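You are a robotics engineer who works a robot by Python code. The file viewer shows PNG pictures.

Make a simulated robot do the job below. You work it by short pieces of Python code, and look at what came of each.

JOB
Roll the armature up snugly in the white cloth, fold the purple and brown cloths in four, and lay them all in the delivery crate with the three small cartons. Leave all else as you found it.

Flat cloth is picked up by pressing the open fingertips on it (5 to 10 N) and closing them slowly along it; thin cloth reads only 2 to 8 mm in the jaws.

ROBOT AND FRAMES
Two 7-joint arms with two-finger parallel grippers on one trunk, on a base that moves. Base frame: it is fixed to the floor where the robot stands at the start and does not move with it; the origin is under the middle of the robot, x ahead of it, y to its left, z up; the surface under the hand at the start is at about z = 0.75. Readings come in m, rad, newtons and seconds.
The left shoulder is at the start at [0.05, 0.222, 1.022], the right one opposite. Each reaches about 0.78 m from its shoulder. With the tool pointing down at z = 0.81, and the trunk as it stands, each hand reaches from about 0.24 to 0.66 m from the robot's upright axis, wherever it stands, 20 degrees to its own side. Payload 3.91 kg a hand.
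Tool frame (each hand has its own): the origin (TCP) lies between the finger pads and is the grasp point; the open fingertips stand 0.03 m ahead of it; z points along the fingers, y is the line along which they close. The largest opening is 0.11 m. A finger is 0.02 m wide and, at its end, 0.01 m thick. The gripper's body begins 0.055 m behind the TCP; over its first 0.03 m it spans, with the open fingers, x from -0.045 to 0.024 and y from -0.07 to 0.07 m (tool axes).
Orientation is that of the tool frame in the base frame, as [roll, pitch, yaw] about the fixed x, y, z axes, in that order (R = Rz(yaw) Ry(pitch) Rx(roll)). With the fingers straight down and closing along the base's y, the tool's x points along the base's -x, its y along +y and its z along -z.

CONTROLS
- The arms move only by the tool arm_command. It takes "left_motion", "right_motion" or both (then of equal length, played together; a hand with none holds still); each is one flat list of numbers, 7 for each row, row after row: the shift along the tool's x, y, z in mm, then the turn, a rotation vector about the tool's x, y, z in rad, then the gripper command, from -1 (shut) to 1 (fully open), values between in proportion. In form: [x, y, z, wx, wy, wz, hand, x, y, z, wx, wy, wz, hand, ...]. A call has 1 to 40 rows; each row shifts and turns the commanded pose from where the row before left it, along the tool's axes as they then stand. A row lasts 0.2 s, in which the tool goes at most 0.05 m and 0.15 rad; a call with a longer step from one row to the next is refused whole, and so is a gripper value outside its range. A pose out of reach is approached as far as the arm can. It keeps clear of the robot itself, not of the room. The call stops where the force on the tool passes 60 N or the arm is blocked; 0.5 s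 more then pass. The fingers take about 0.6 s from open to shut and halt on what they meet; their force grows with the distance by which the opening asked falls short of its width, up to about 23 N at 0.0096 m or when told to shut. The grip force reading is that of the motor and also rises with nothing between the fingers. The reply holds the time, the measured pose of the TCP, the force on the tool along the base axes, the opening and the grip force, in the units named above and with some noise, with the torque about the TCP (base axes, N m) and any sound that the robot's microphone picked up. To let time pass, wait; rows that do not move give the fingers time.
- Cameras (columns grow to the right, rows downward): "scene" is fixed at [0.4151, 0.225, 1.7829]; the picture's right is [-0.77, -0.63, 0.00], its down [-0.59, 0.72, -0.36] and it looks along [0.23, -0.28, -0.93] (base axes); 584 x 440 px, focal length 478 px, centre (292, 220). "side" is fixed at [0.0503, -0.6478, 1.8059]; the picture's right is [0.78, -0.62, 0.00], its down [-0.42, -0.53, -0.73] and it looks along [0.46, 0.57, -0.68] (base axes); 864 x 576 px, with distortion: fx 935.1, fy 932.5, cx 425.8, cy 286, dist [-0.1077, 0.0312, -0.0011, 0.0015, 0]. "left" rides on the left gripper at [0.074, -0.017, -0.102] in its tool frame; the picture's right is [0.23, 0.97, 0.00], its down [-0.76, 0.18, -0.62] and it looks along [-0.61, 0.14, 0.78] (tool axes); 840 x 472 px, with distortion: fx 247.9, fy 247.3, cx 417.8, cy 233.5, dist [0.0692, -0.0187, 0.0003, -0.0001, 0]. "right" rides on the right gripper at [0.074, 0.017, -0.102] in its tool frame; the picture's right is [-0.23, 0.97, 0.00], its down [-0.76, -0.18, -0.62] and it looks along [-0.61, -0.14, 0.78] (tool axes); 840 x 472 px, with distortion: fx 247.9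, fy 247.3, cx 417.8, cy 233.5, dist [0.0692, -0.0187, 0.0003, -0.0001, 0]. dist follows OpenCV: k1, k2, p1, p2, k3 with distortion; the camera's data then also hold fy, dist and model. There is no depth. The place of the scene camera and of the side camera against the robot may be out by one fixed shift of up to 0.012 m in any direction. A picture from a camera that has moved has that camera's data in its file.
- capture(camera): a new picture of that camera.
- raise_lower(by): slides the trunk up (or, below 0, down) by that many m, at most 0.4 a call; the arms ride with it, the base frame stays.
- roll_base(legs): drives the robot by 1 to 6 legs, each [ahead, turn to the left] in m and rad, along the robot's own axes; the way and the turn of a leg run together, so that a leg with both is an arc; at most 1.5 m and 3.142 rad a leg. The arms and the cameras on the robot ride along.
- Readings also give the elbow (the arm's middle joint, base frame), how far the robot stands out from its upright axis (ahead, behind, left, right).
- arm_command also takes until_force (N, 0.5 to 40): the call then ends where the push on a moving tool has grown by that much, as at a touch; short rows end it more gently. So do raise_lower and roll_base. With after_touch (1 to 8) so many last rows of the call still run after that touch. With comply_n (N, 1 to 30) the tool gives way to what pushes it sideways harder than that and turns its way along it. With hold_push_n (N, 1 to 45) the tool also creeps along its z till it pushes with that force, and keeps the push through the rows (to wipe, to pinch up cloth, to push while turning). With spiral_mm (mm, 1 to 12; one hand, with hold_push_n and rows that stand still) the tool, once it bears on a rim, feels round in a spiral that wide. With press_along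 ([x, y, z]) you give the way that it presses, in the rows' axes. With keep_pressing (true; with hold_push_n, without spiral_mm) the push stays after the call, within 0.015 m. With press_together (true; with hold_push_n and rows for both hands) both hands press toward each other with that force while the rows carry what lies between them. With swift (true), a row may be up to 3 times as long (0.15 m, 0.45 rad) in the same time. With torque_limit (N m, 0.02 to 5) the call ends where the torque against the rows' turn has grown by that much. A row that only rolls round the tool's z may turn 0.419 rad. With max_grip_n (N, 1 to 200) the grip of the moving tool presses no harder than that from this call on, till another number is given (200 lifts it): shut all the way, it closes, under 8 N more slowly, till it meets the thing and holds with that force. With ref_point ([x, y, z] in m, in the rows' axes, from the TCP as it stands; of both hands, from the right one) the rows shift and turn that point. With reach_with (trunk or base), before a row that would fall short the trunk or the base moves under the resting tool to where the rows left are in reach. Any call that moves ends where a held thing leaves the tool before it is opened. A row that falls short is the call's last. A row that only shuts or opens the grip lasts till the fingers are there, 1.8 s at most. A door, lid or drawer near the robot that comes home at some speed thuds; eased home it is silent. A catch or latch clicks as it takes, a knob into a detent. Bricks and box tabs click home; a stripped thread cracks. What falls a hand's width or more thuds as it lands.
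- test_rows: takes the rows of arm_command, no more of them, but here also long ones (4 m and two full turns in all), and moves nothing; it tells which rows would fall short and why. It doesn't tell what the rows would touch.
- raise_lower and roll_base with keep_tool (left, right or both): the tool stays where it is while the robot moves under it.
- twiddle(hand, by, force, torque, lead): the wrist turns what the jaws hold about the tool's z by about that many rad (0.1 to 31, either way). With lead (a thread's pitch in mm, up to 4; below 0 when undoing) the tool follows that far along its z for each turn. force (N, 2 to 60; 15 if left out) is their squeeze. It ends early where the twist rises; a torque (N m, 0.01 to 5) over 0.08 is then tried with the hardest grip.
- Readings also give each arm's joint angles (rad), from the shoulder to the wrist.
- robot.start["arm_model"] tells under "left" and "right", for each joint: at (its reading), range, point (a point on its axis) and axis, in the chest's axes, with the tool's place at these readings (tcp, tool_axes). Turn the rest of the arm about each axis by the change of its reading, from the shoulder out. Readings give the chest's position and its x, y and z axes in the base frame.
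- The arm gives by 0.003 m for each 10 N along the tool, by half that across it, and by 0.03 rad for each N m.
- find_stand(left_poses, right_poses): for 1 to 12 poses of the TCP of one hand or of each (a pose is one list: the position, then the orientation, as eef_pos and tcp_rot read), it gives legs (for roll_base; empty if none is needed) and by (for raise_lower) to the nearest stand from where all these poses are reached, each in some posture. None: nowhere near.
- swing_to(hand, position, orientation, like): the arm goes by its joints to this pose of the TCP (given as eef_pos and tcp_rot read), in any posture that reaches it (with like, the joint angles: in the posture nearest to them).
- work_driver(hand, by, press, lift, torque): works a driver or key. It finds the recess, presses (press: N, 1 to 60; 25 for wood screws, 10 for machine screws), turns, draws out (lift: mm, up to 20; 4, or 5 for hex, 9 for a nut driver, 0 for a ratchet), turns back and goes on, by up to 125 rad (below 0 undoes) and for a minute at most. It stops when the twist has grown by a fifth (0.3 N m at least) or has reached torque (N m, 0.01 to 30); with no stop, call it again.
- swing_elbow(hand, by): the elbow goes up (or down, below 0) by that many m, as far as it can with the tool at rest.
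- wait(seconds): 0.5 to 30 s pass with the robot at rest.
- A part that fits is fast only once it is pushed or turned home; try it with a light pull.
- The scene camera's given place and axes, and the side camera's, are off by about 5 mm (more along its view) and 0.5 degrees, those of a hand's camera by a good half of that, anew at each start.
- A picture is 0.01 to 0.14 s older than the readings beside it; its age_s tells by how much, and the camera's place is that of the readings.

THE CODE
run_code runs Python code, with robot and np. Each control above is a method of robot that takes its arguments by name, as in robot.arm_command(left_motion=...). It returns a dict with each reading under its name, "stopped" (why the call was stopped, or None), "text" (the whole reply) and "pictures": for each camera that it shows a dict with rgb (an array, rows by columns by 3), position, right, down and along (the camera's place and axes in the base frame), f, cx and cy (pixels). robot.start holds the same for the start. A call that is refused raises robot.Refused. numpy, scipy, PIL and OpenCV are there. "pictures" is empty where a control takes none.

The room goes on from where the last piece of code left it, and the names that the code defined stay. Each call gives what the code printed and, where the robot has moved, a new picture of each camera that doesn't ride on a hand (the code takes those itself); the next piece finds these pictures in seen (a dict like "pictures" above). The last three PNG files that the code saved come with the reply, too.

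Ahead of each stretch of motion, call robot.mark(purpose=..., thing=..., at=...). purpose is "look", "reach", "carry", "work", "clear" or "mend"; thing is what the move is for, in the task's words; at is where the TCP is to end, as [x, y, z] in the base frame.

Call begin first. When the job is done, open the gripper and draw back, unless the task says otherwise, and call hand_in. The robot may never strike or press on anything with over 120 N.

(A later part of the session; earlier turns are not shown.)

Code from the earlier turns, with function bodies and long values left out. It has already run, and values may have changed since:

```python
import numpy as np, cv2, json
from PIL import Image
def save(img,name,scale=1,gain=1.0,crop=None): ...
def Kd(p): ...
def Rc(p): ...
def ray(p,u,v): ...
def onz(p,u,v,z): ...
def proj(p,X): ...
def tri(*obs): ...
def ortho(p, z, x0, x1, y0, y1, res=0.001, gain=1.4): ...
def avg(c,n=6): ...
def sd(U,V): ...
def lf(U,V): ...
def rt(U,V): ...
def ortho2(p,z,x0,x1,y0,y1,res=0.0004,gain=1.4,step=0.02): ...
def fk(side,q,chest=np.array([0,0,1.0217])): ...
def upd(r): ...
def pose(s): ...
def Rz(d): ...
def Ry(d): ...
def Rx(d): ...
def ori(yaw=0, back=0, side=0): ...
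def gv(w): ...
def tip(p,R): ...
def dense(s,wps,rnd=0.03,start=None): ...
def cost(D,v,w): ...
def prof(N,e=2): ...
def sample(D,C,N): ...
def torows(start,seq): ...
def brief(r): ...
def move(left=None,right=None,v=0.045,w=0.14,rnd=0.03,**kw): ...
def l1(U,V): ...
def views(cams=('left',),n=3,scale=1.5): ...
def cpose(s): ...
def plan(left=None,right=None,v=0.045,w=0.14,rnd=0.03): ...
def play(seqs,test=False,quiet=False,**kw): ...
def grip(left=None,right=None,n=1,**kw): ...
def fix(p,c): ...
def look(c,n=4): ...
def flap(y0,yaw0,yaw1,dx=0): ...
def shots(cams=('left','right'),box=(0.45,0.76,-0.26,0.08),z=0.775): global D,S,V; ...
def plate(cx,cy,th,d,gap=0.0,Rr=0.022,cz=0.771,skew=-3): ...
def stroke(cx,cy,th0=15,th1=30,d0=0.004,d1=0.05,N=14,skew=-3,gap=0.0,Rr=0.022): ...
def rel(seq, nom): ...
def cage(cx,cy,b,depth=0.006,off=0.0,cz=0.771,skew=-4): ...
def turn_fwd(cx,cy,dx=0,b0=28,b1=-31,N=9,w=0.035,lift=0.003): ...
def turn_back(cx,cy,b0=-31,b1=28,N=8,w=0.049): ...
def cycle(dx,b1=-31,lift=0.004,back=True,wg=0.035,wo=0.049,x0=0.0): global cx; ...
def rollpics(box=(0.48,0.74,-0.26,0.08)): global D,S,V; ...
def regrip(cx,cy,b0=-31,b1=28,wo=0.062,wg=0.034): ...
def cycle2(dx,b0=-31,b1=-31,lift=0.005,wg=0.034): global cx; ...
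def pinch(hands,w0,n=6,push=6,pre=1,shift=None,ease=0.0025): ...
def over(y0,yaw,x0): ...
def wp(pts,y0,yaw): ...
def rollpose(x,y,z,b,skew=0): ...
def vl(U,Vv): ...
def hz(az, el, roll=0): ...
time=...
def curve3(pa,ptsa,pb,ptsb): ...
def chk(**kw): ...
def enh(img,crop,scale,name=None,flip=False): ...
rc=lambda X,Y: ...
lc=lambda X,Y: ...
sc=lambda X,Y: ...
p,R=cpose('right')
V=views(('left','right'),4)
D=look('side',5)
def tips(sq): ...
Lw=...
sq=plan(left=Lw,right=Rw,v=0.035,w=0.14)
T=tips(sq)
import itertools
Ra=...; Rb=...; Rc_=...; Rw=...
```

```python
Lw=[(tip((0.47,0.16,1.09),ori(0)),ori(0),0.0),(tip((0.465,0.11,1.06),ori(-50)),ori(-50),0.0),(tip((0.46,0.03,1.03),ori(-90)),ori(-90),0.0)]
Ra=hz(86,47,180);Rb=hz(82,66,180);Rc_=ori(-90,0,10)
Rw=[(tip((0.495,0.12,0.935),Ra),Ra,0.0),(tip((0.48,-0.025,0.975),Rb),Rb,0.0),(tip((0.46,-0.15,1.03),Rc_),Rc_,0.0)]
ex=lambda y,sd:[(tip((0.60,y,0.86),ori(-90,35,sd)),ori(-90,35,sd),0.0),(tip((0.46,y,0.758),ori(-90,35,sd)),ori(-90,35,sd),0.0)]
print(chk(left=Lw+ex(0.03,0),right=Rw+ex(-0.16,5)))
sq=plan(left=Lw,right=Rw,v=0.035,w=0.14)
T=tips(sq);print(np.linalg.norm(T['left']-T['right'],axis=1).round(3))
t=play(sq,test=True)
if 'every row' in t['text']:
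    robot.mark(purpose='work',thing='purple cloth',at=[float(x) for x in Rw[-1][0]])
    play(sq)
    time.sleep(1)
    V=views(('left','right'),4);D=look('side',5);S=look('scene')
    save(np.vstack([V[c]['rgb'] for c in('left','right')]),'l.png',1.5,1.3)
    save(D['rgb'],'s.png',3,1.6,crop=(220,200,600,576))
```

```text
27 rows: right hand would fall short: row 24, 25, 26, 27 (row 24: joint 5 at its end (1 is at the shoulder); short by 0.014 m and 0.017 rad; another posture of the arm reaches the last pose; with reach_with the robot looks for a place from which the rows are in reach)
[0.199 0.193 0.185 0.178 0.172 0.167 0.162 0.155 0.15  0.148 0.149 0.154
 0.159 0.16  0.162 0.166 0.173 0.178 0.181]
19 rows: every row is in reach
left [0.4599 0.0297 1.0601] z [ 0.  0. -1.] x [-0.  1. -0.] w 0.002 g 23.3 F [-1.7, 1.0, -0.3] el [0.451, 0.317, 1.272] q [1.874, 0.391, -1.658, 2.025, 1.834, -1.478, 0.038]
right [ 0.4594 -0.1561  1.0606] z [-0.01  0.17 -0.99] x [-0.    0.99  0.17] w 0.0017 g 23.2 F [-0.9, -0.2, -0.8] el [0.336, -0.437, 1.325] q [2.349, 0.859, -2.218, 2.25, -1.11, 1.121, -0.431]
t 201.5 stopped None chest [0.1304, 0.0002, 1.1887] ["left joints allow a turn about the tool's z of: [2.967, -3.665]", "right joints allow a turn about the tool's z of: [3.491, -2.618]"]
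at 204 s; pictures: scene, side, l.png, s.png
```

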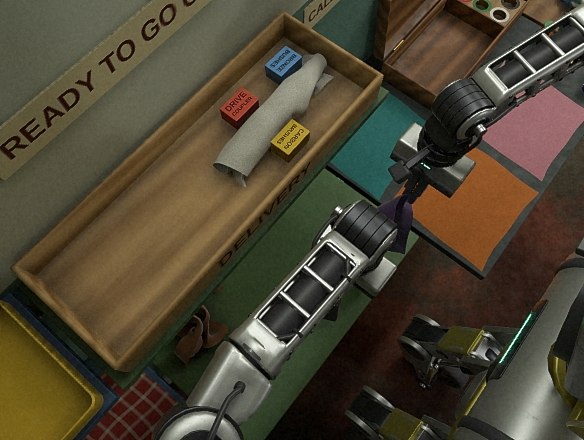

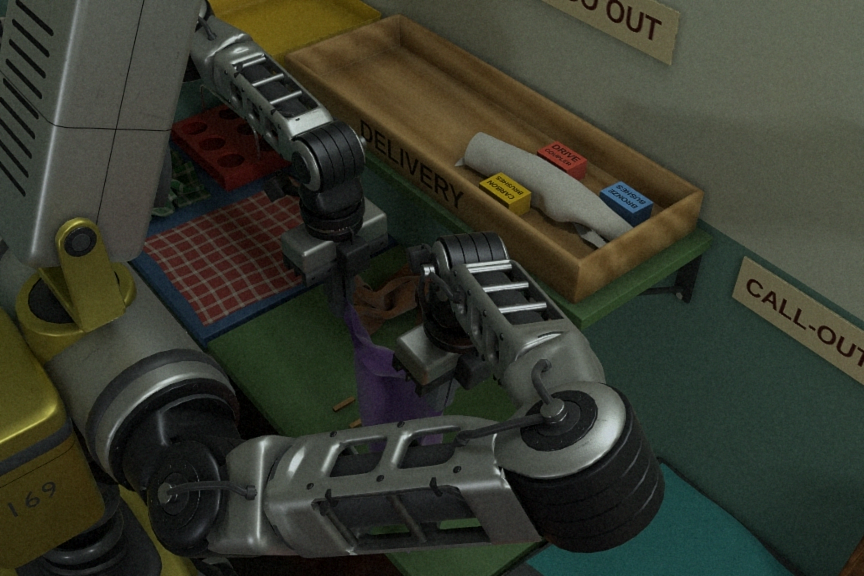

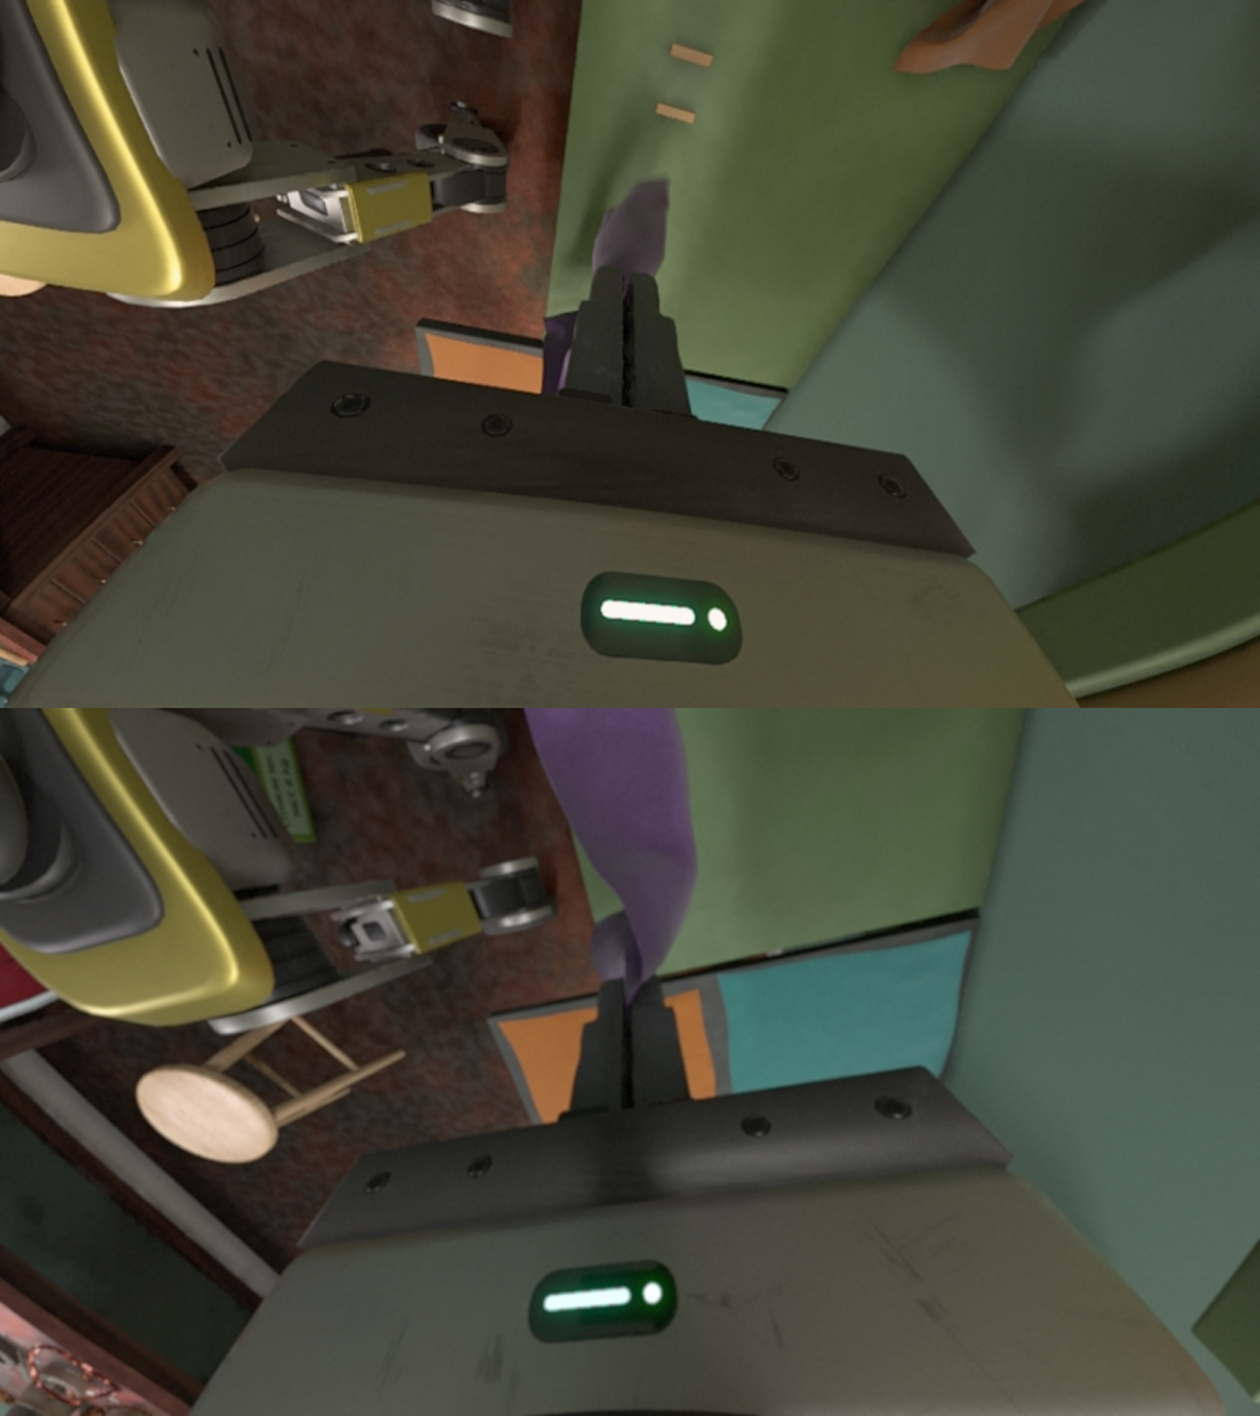

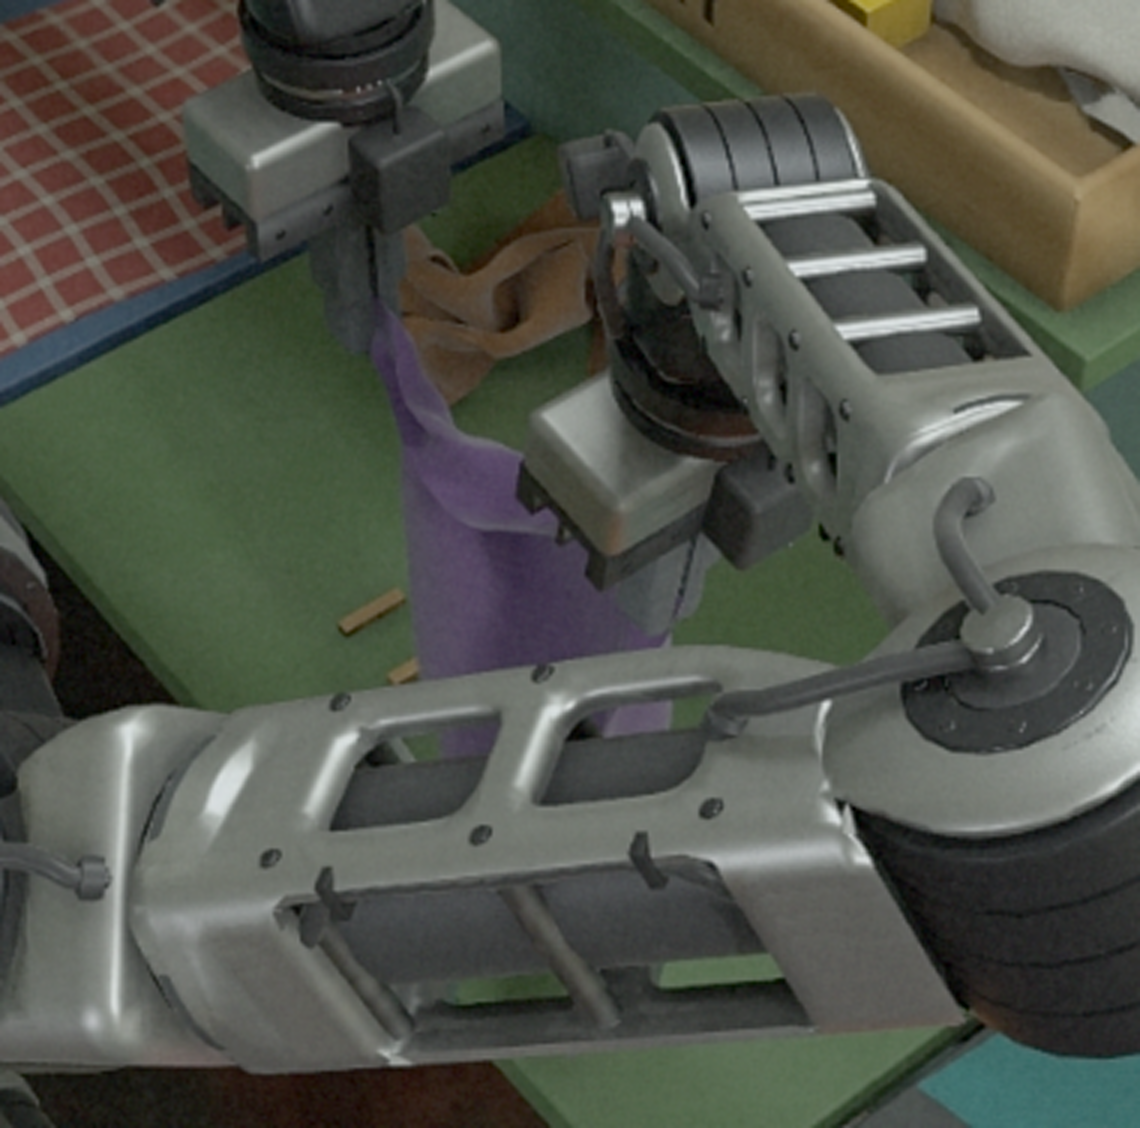

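```python
def vcam(s,p,R):
    c=dict(V[s]);p0,R0_=pose(s);M=R@R0_.T
    c['position']=p+M@(np.array(V[s]['position'])-p0)
    for k in('right','down','along'):c[k]=M@np.array(V[s][k])
    return c
cl=vcam('left',np.array([0.4545,0.1749,1.1303]),ori(80))
print('D',tri((cl,447.5,129.2),(D,250.8,335.3)))
print('A',tri((cl,330+600/6,60+300/6),(D,220+328/6,200+1003/6)))
save(V['right']['rgb'],'r.png',4,1.6,crop=(320,0,520,240))
save(V['left']['rgb'],'l.png',5,1.6,crop=(330,80,490,290))
save(S['rgb'],'s.png',6,1.6,crop=(320,160,460,330))
```

```text
D (array([0.4134, 0.1976, 0.8807]), [0.0007, 0.0007])
A (array([0.4363, 0.1908, 0.8056]), [0.001, 0.001])
at 204 s; pictures: r.png, l.png, s.png
```

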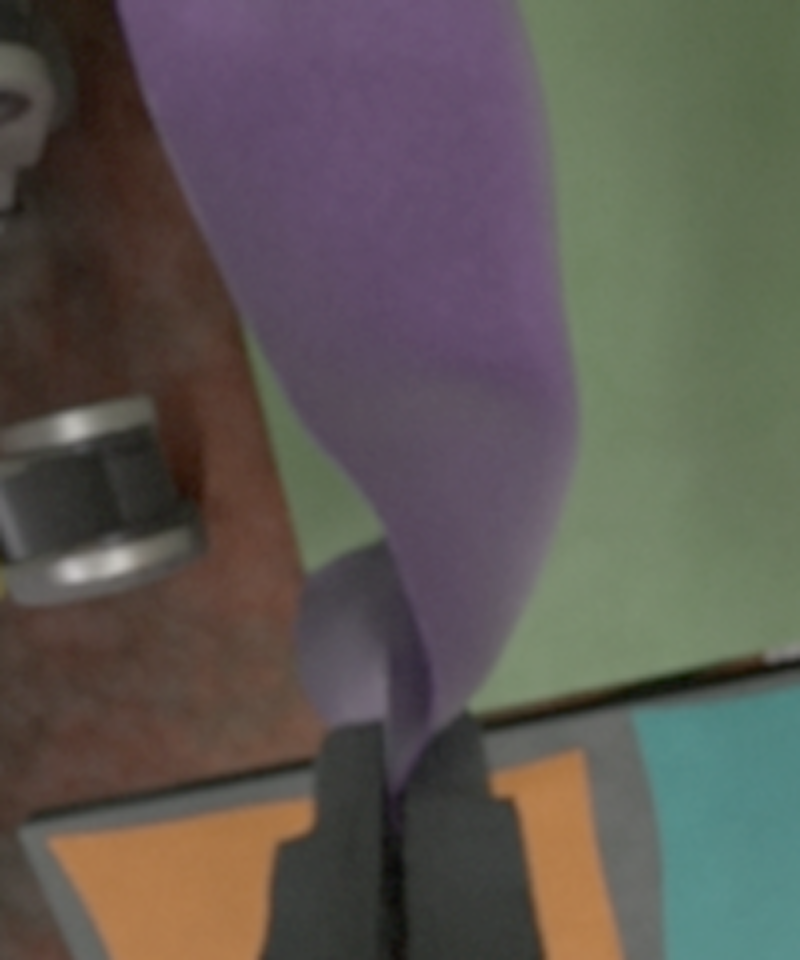

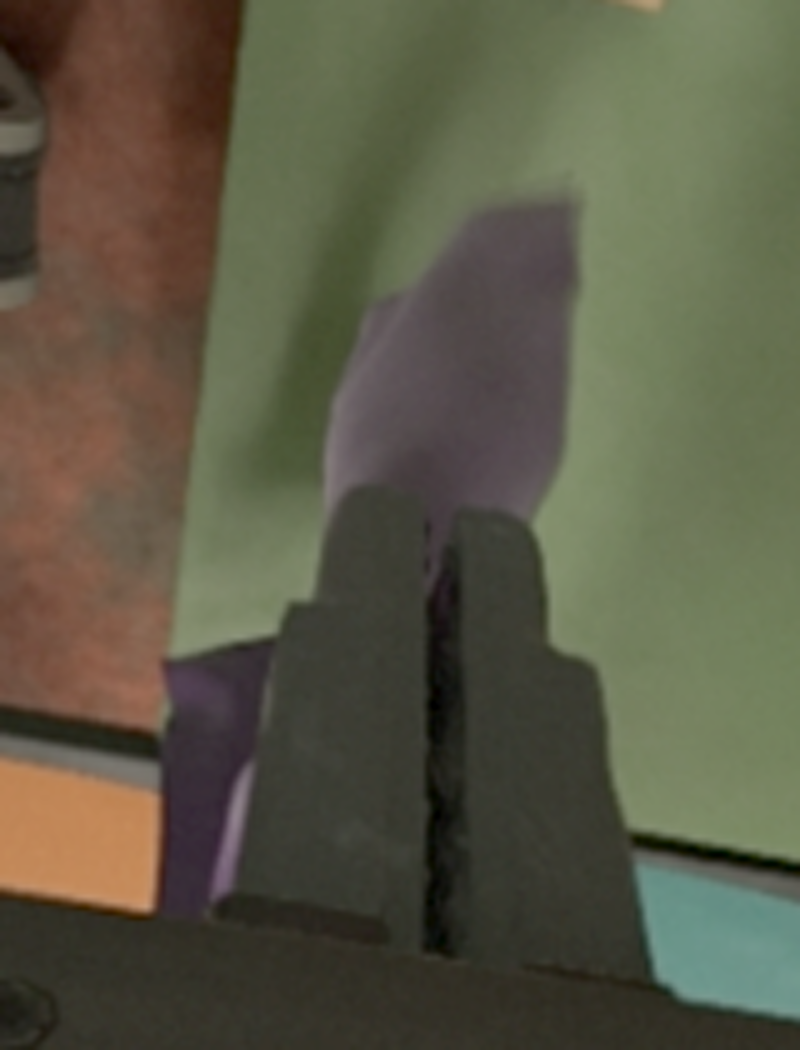

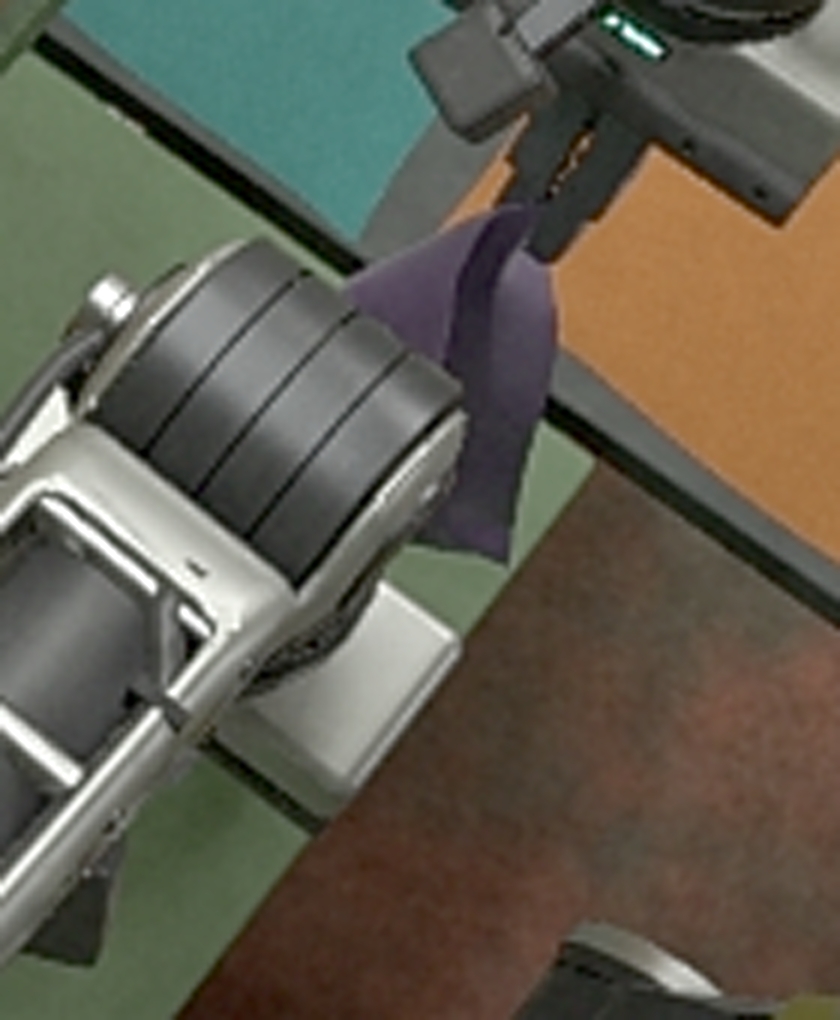

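```python
print('A',tri((S,404.5,253.7),(V['left'],363,212.4)))
def both(path,yl,yr,sl=0,sr=5,w=0.0):
    L=[];Rr=[]
    for x,z,b in path:
        A=ori(-90,b,sl);B=ori(-90,b,sr)
        L.append((tip((x,yl,z),A),A,w));Rr.append((tip((x,yr,z),B),B,w))
    return L,Rr
p1=[(0.435,0.99,0),(0.50,0.955,14),(0.56,0.91,25),(0.63,0.86,30)]
p2=[(0.56,0.85,28),(0.51,0.81,25),(0.485,0.76,25)]
for b in (30,25,20):
    L,Rr=both(p1+[(x,z,b) for x,z,_ in p2],0.028,-0.179)
    print(b,chk(left=L,right=Rr))
L,Rr=both(p1,0.028,-0.179)
sq=plan(left=L,right=Rr,v=0.028)
t=play(sq,test=True)
if 'every row' in t['text']:
    robot.mark(purpose='work',thing='purple cloth',at=[float(x) for x in Rr[-1][0]])
    play(sq)
    shots(box=(0.40,0.72,-0.25,0.12),z=0.752)
    Image.fromarray(np.hstack([ortho2(V[c],0.752,0.40,0.72,-0.25,0.12,0.0005) for c in('left','right')])).save('o.png')
```

```text
A (array([ 0.4059, -0.1596,  0.7932]), [0.0021, 0.0021])
30 12 rows: right hand would fall short: row 11, 12 (row 11: joint 5 at its end (1 is at the shoulder); short by 0.011 m and 0.0 rad; another posture of the arm reaches the last pose; with reach_with the robot looks for a place from which the rows are in reach)
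25 12 rows: every row is in reach
20 12 rows: every row is in reach
12 rows: every row is in reach
left [0.6148 0.0281 0.8857] z [ 0.5   0.   -0.87] x [-0.  1. -0.] w 0.002 g 23.2 F [-1.8, -0.7, -1.0] el [0.473, 0.278, 1.187] q [1.599, 0.246, -2.072, 1.709, 0.935, -1.098, 0.176]
right [ 0.6138 -0.1816  0.8867] z [ 0.5   0.08 -0.87] x [-0.    1.    0.09] w 0.0017 g 23.1 F [-2.0, -2.2, -1.1] el [0.407, -0.416, 1.201] q [1.677, 0.761, -2.19, 1.927, -2.307, 0.84, -0.003]
t 206.6 stopped None chest [0.1303, -0.0, 1.1883] ["left joints allow a turn about the tool's z of: [3.491, -4.014]", "right joints allow a turn about the tool's z of: [4.014, -3.316]"]
at 207 s; pictures: scene, side, l.png, a.png, o.png
```

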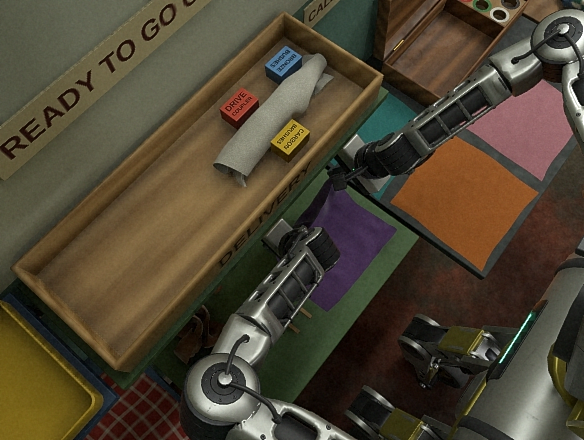

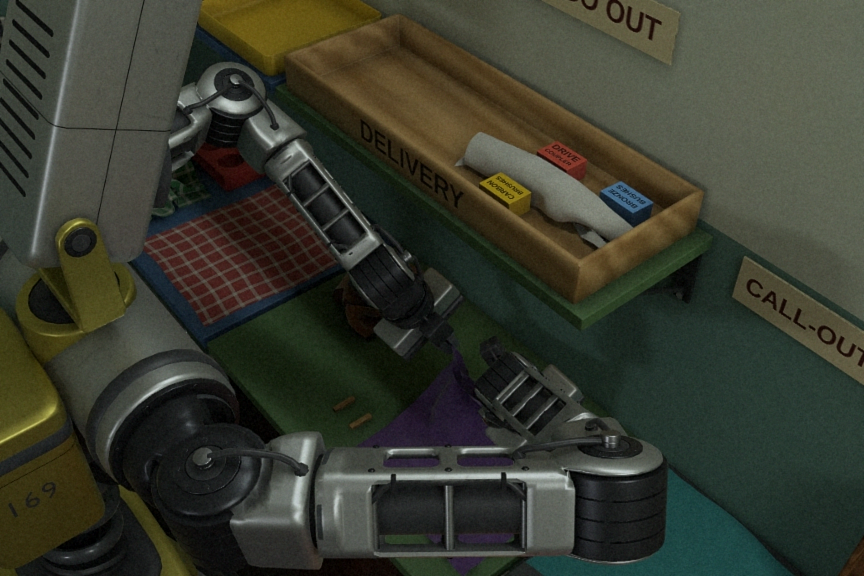

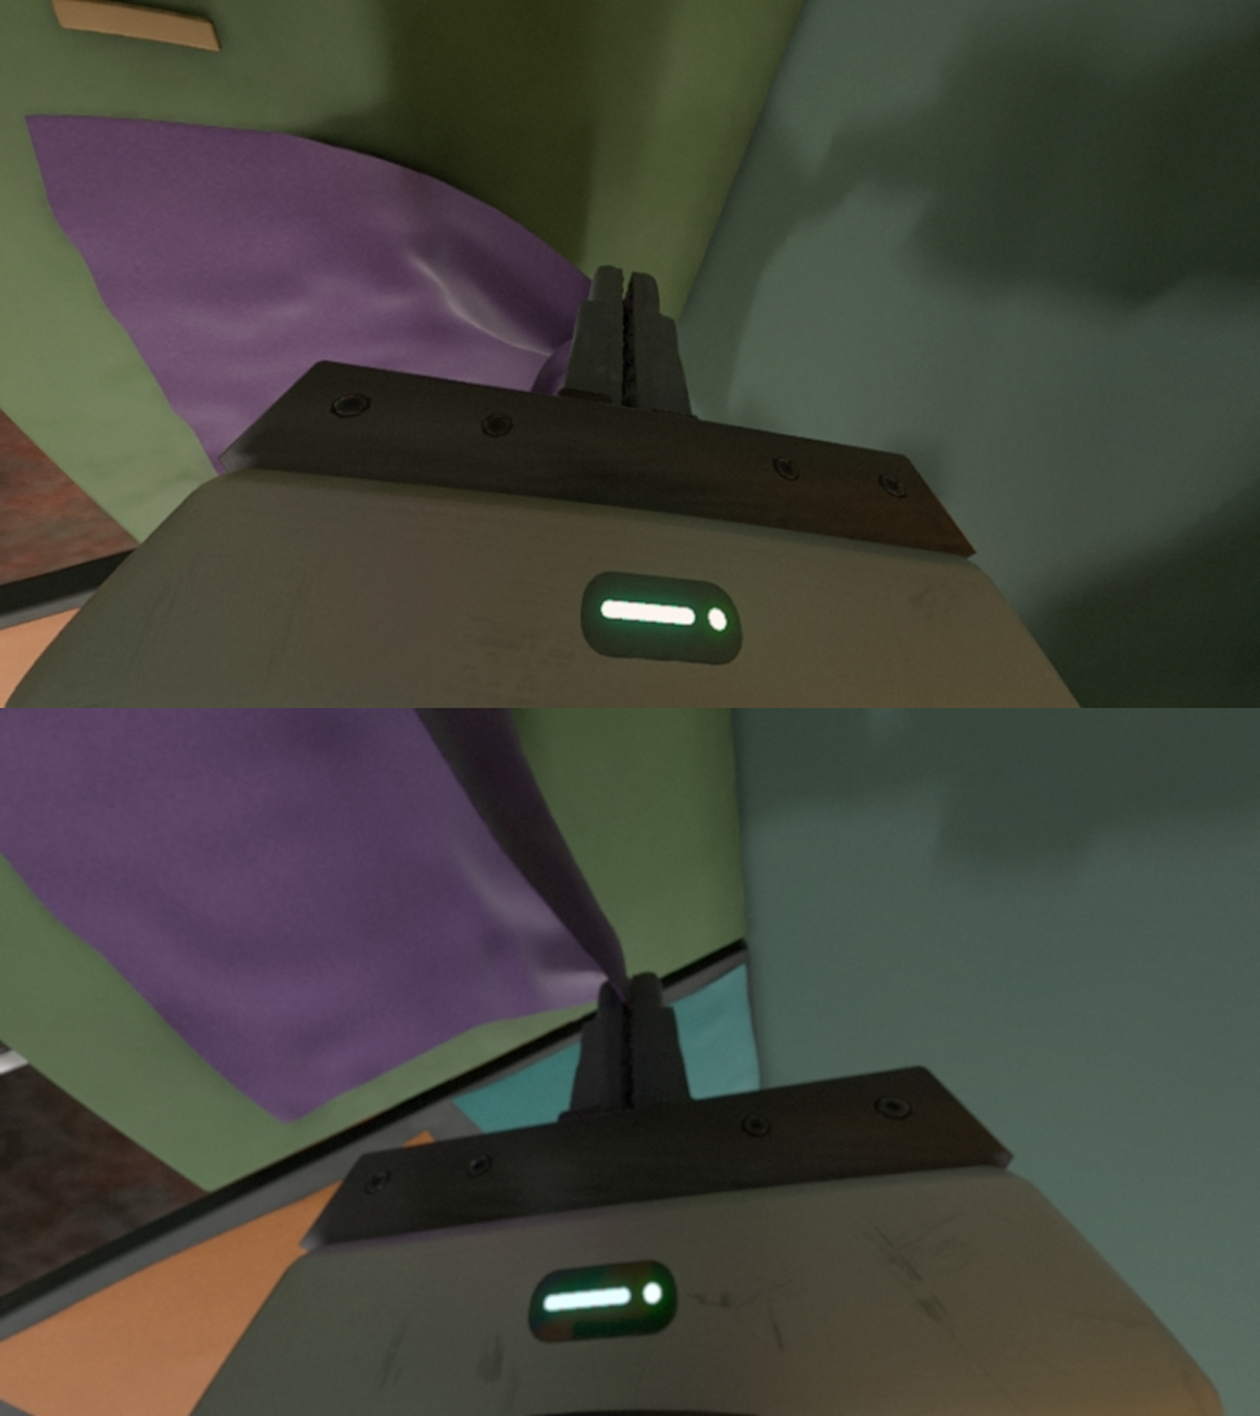

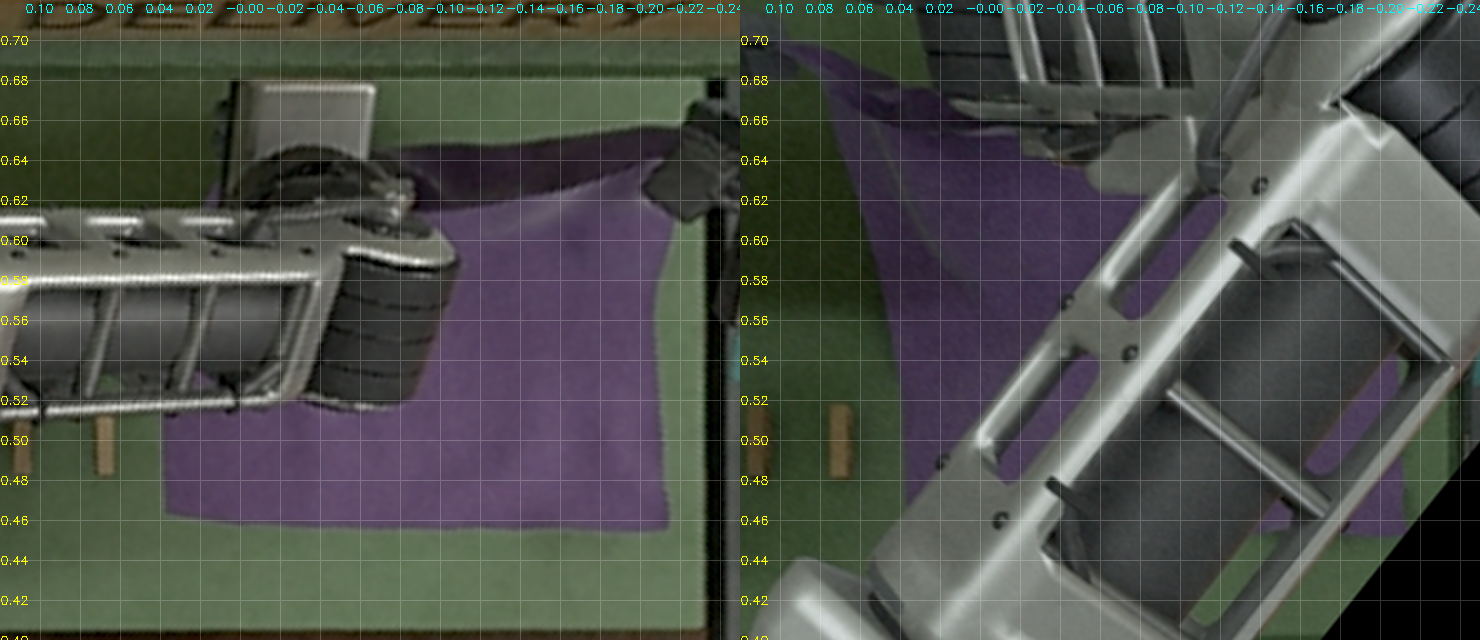

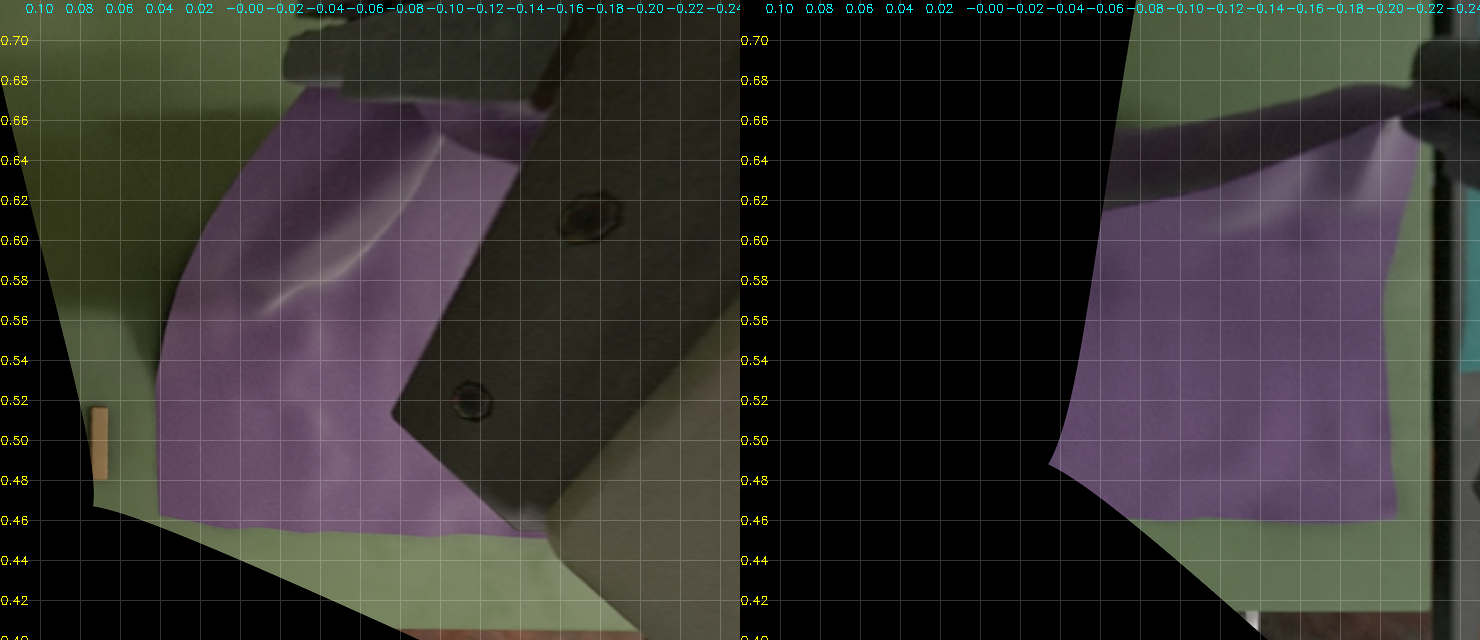

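```python
def wl(x,y,z,yaw,b,s=0,w=0.0):
    R=ori(yaw,b,s);return (tip((x,y,z),R),R,w)
L=[wl(0.575,0.027,0.862,-82,26),wl(0.52,0.025,0.842,-68,20),wl(0.482,0.023,0.805,-58,15),wl(0.472,0.022,0.782,-52,12)]
Rr=[wl(0.572,-0.185,0.862,-90,27,4),wl(0.515,-0.189,0.842,-90,25,2),wl(0.476,-0.191,0.805,-90,25,0),wl(0.466,-0.192,0.782,-90,25,0)]
sq=plan(left=L,right=Rr,v=0.025)
t=play(sq,test=True)
def osh(box,z=0.752,cams=('left','right'),res=0.0005):
    shots(cams,box=box,z=z)
    Image.fromarray(np.hstack([ortho2(V[c],z,*box,res) for c in cams])).save('o.png')
if 'every row' in t['text']:
    robot.mark(purpose='work',thing='purple cloth',at=[float(x) for x in Rr[-1][0]])
    play(sq)
    osh((0.40,0.66,-0.25,0.10))
```

```text
10 rows: every row is in reach
left [0.465  0.0218 0.8114] z [ 0.21  0.   -0.98] x [-0.6   0.79 -0.13] w 0.002 g 23.1 F [-0.6, 0.2, -1.0] el [0.46, 0.286, 1.106] q [1.309, 0.278, -1.997, 1.913, 0.923, -1.262, 0.934]
right [ 0.4515 -0.1931  0.8111] z [ 0.42 -0.   -0.91] x [-0.  1. -0.] w 0.0017 g 22.8 F [0.5, -1.8, -2.3] el [0.368, -0.445, 1.125] q [1.295, 0.897, -2.187, 2.272, -2.775, 1.171, 0.243]
t 209.1 stopped None chest [0.1303, -0.0002, 1.1897] ["left joints allow a turn about the tool's z of: [4.363, -3.142]", "right joints allow a turn about the tool's z of: [3.316, -3.491]"]
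at 209 s; pictures: scene, side, l.png, a.png, o.png
```

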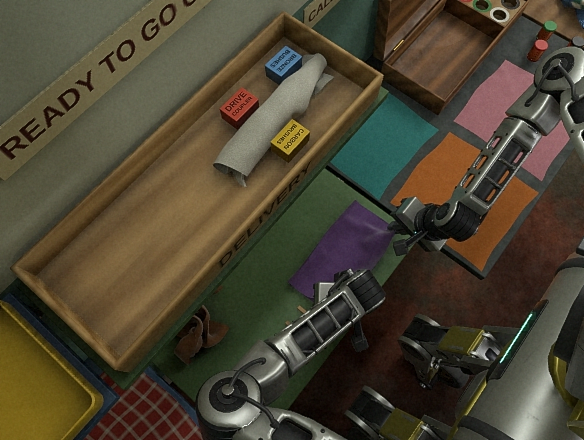

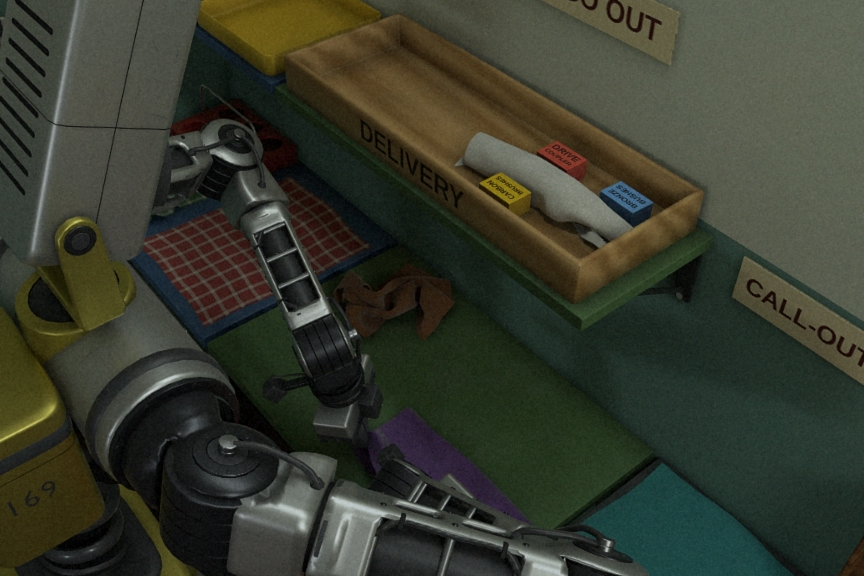

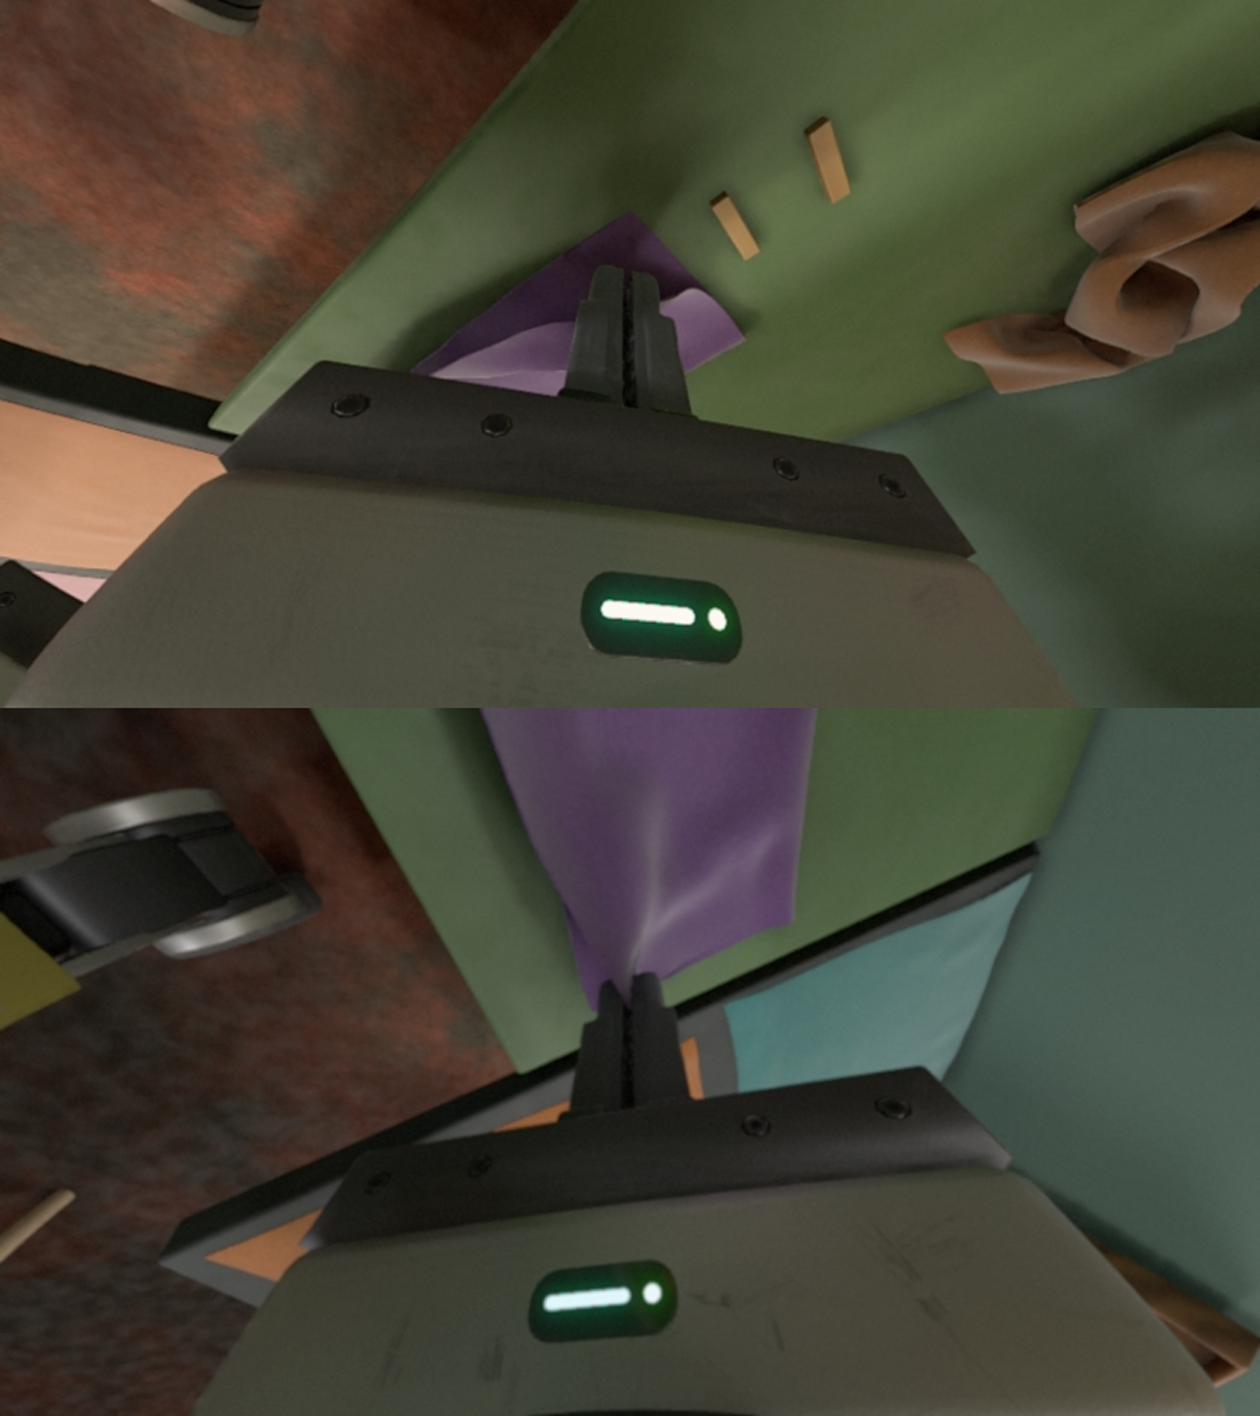

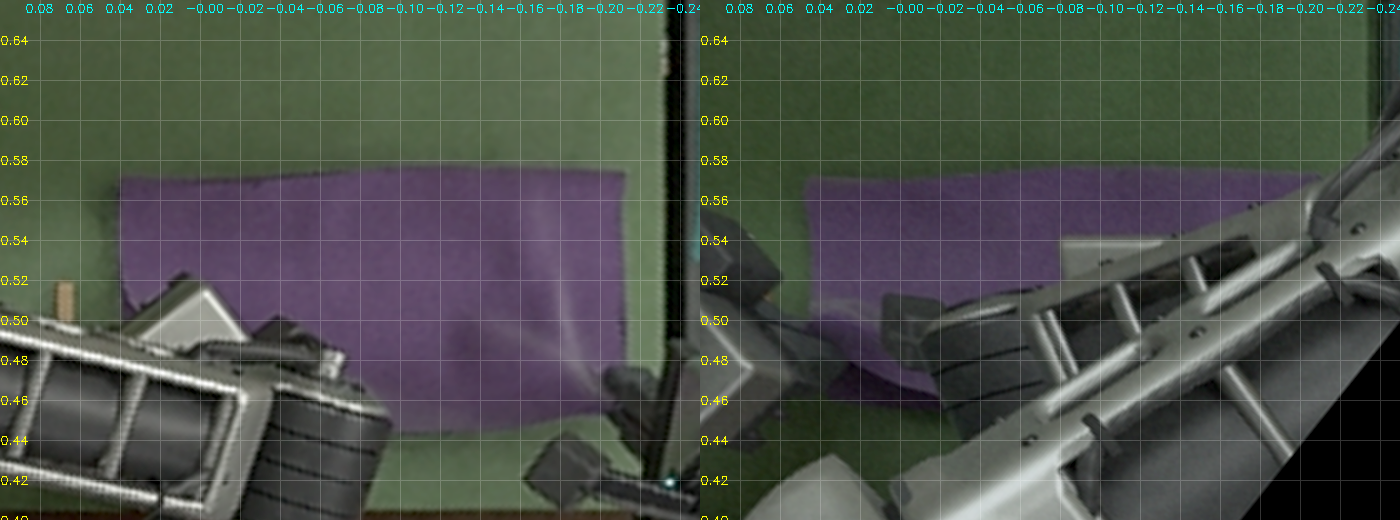

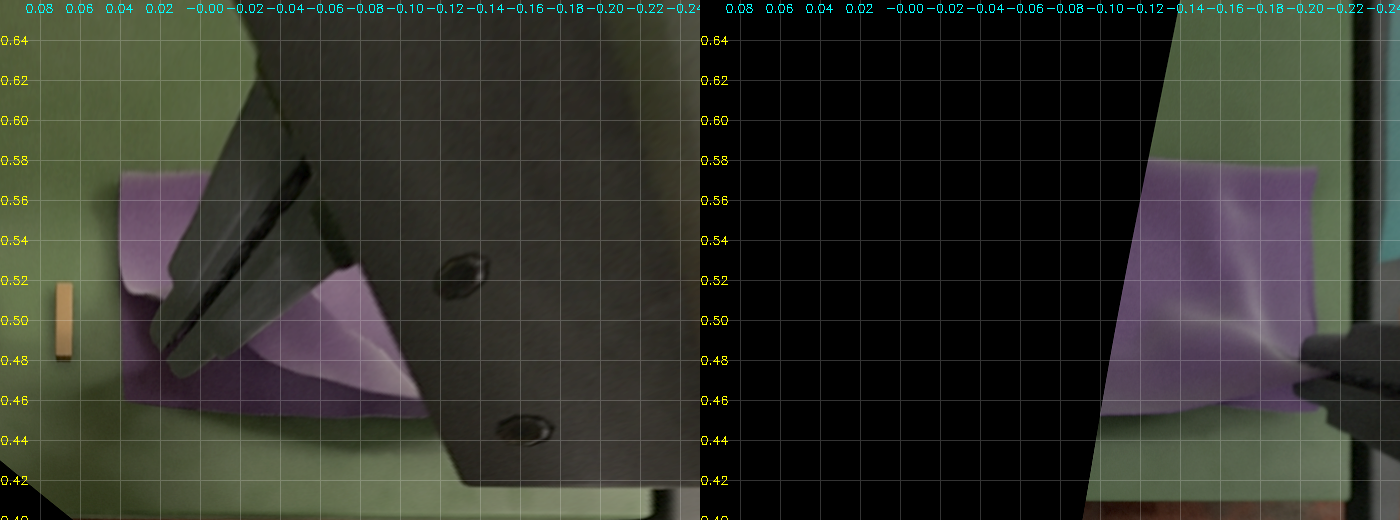

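```python
L=[wl(0.476,0.023,0.759,-50,10)]
Rr=[wl(0.471,-0.192,0.762,-90,25,0)]
robot.mark(purpose='work',thing='purple cloth',at=[float(x) for x in Rr[-1][0]])
move(left=L,right=Rr,v=0.015)
robot.mark(purpose='clear',thing='purple cloth',at=[0.46,-0.19,0.86])
sq={'left':[wl(0.476,0.023,0.759,-50,10,0,0.012),wl(0.476,0.023,0.760,-50,10,0,0.03),wl(0.475,0.024,0.761,-50,10,0,0.036)],
    'right':[wl(0.471,-0.192,0.762,-90,25,0,0.01),wl(0.469,-0.192,0.763,-90,25,0,0.022),wl(0.465,-0.192,0.764,-90,25,0,0.028)]}
play(sq,quiet=True)
move(left=[wl(0.462,0.032,0.775,-50,10,0,0.04),wl(0.47,0.05,0.83,-60,8,0,0.04)],right=[wl(0.448,-0.192,0.775,-90,22,0,0.03),wl(0.47,-0.19,0.84,-90,10,0,0.04)],v=0.025,rnd=0.01)
osh((0.40,0.66,-0.25,0.10))
```

```text
left [0.4703 0.0225 0.7882] z [ 0.18 -0.   -0.98] x [-0.63  0.77 -0.11] w 0.002 g 23.0 F [0.2, -0.5, 0.0] el [0.455, 0.286, 1.093] q [1.26, 0.276, -1.998, 1.829, 0.93, -1.21, 0.904]
right [ 0.4568 -0.1936  0.7908] z [ 0.42  0.   -0.91] x [-0.  1. -0.] w 0.0017 g 22.9 F [-1.0, -1.6, 0.1] el [0.371, -0.439, 1.114] q [1.25, 0.871, -2.185, 2.199, -2.806, 1.131, 0.251]
t 210.1 stopped None chest [0.1304, -0.0, 1.1897] ["left joints allow a turn about the tool's z of: [4.189, -3.142]", "right joints allow a turn about the tool's z of: [3.316, -3.491]"]
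left [0.4657 0.05   0.8596] z [ 0.15 -0.   -0.99] x [-0.49  0.87 -0.07] w 0.0403 g 0.0 F [-1.9, 0.4, -0.5] el [0.459, 0.321, 1.147] q [1.45, 0.398, -1.96, 2.044, 1.107, -1.265, 0.719]
right [ 0.4636 -0.1912  0.8719] z [ 0.16  0.   -0.99] x [-0.  1.  0.] w 0.0397 g 0.1 F [-0.1, -3.0, -2.9] el [0.375, -0.448, 1.178] q [1.573, 0.916, -2.105, 2.267, -2.11, 1.152, -0.079]
t 213.0 stopped None chest [0.1305, -0.0001, 1.1878] ["left joints allow a turn about the tool's z of: [4.014, -2.967]", "right joints allow a turn about the tool's z of: [3.316, -3.142]"]
at 213 s; pictures: scene, side, l.png, a.png, o.png
```

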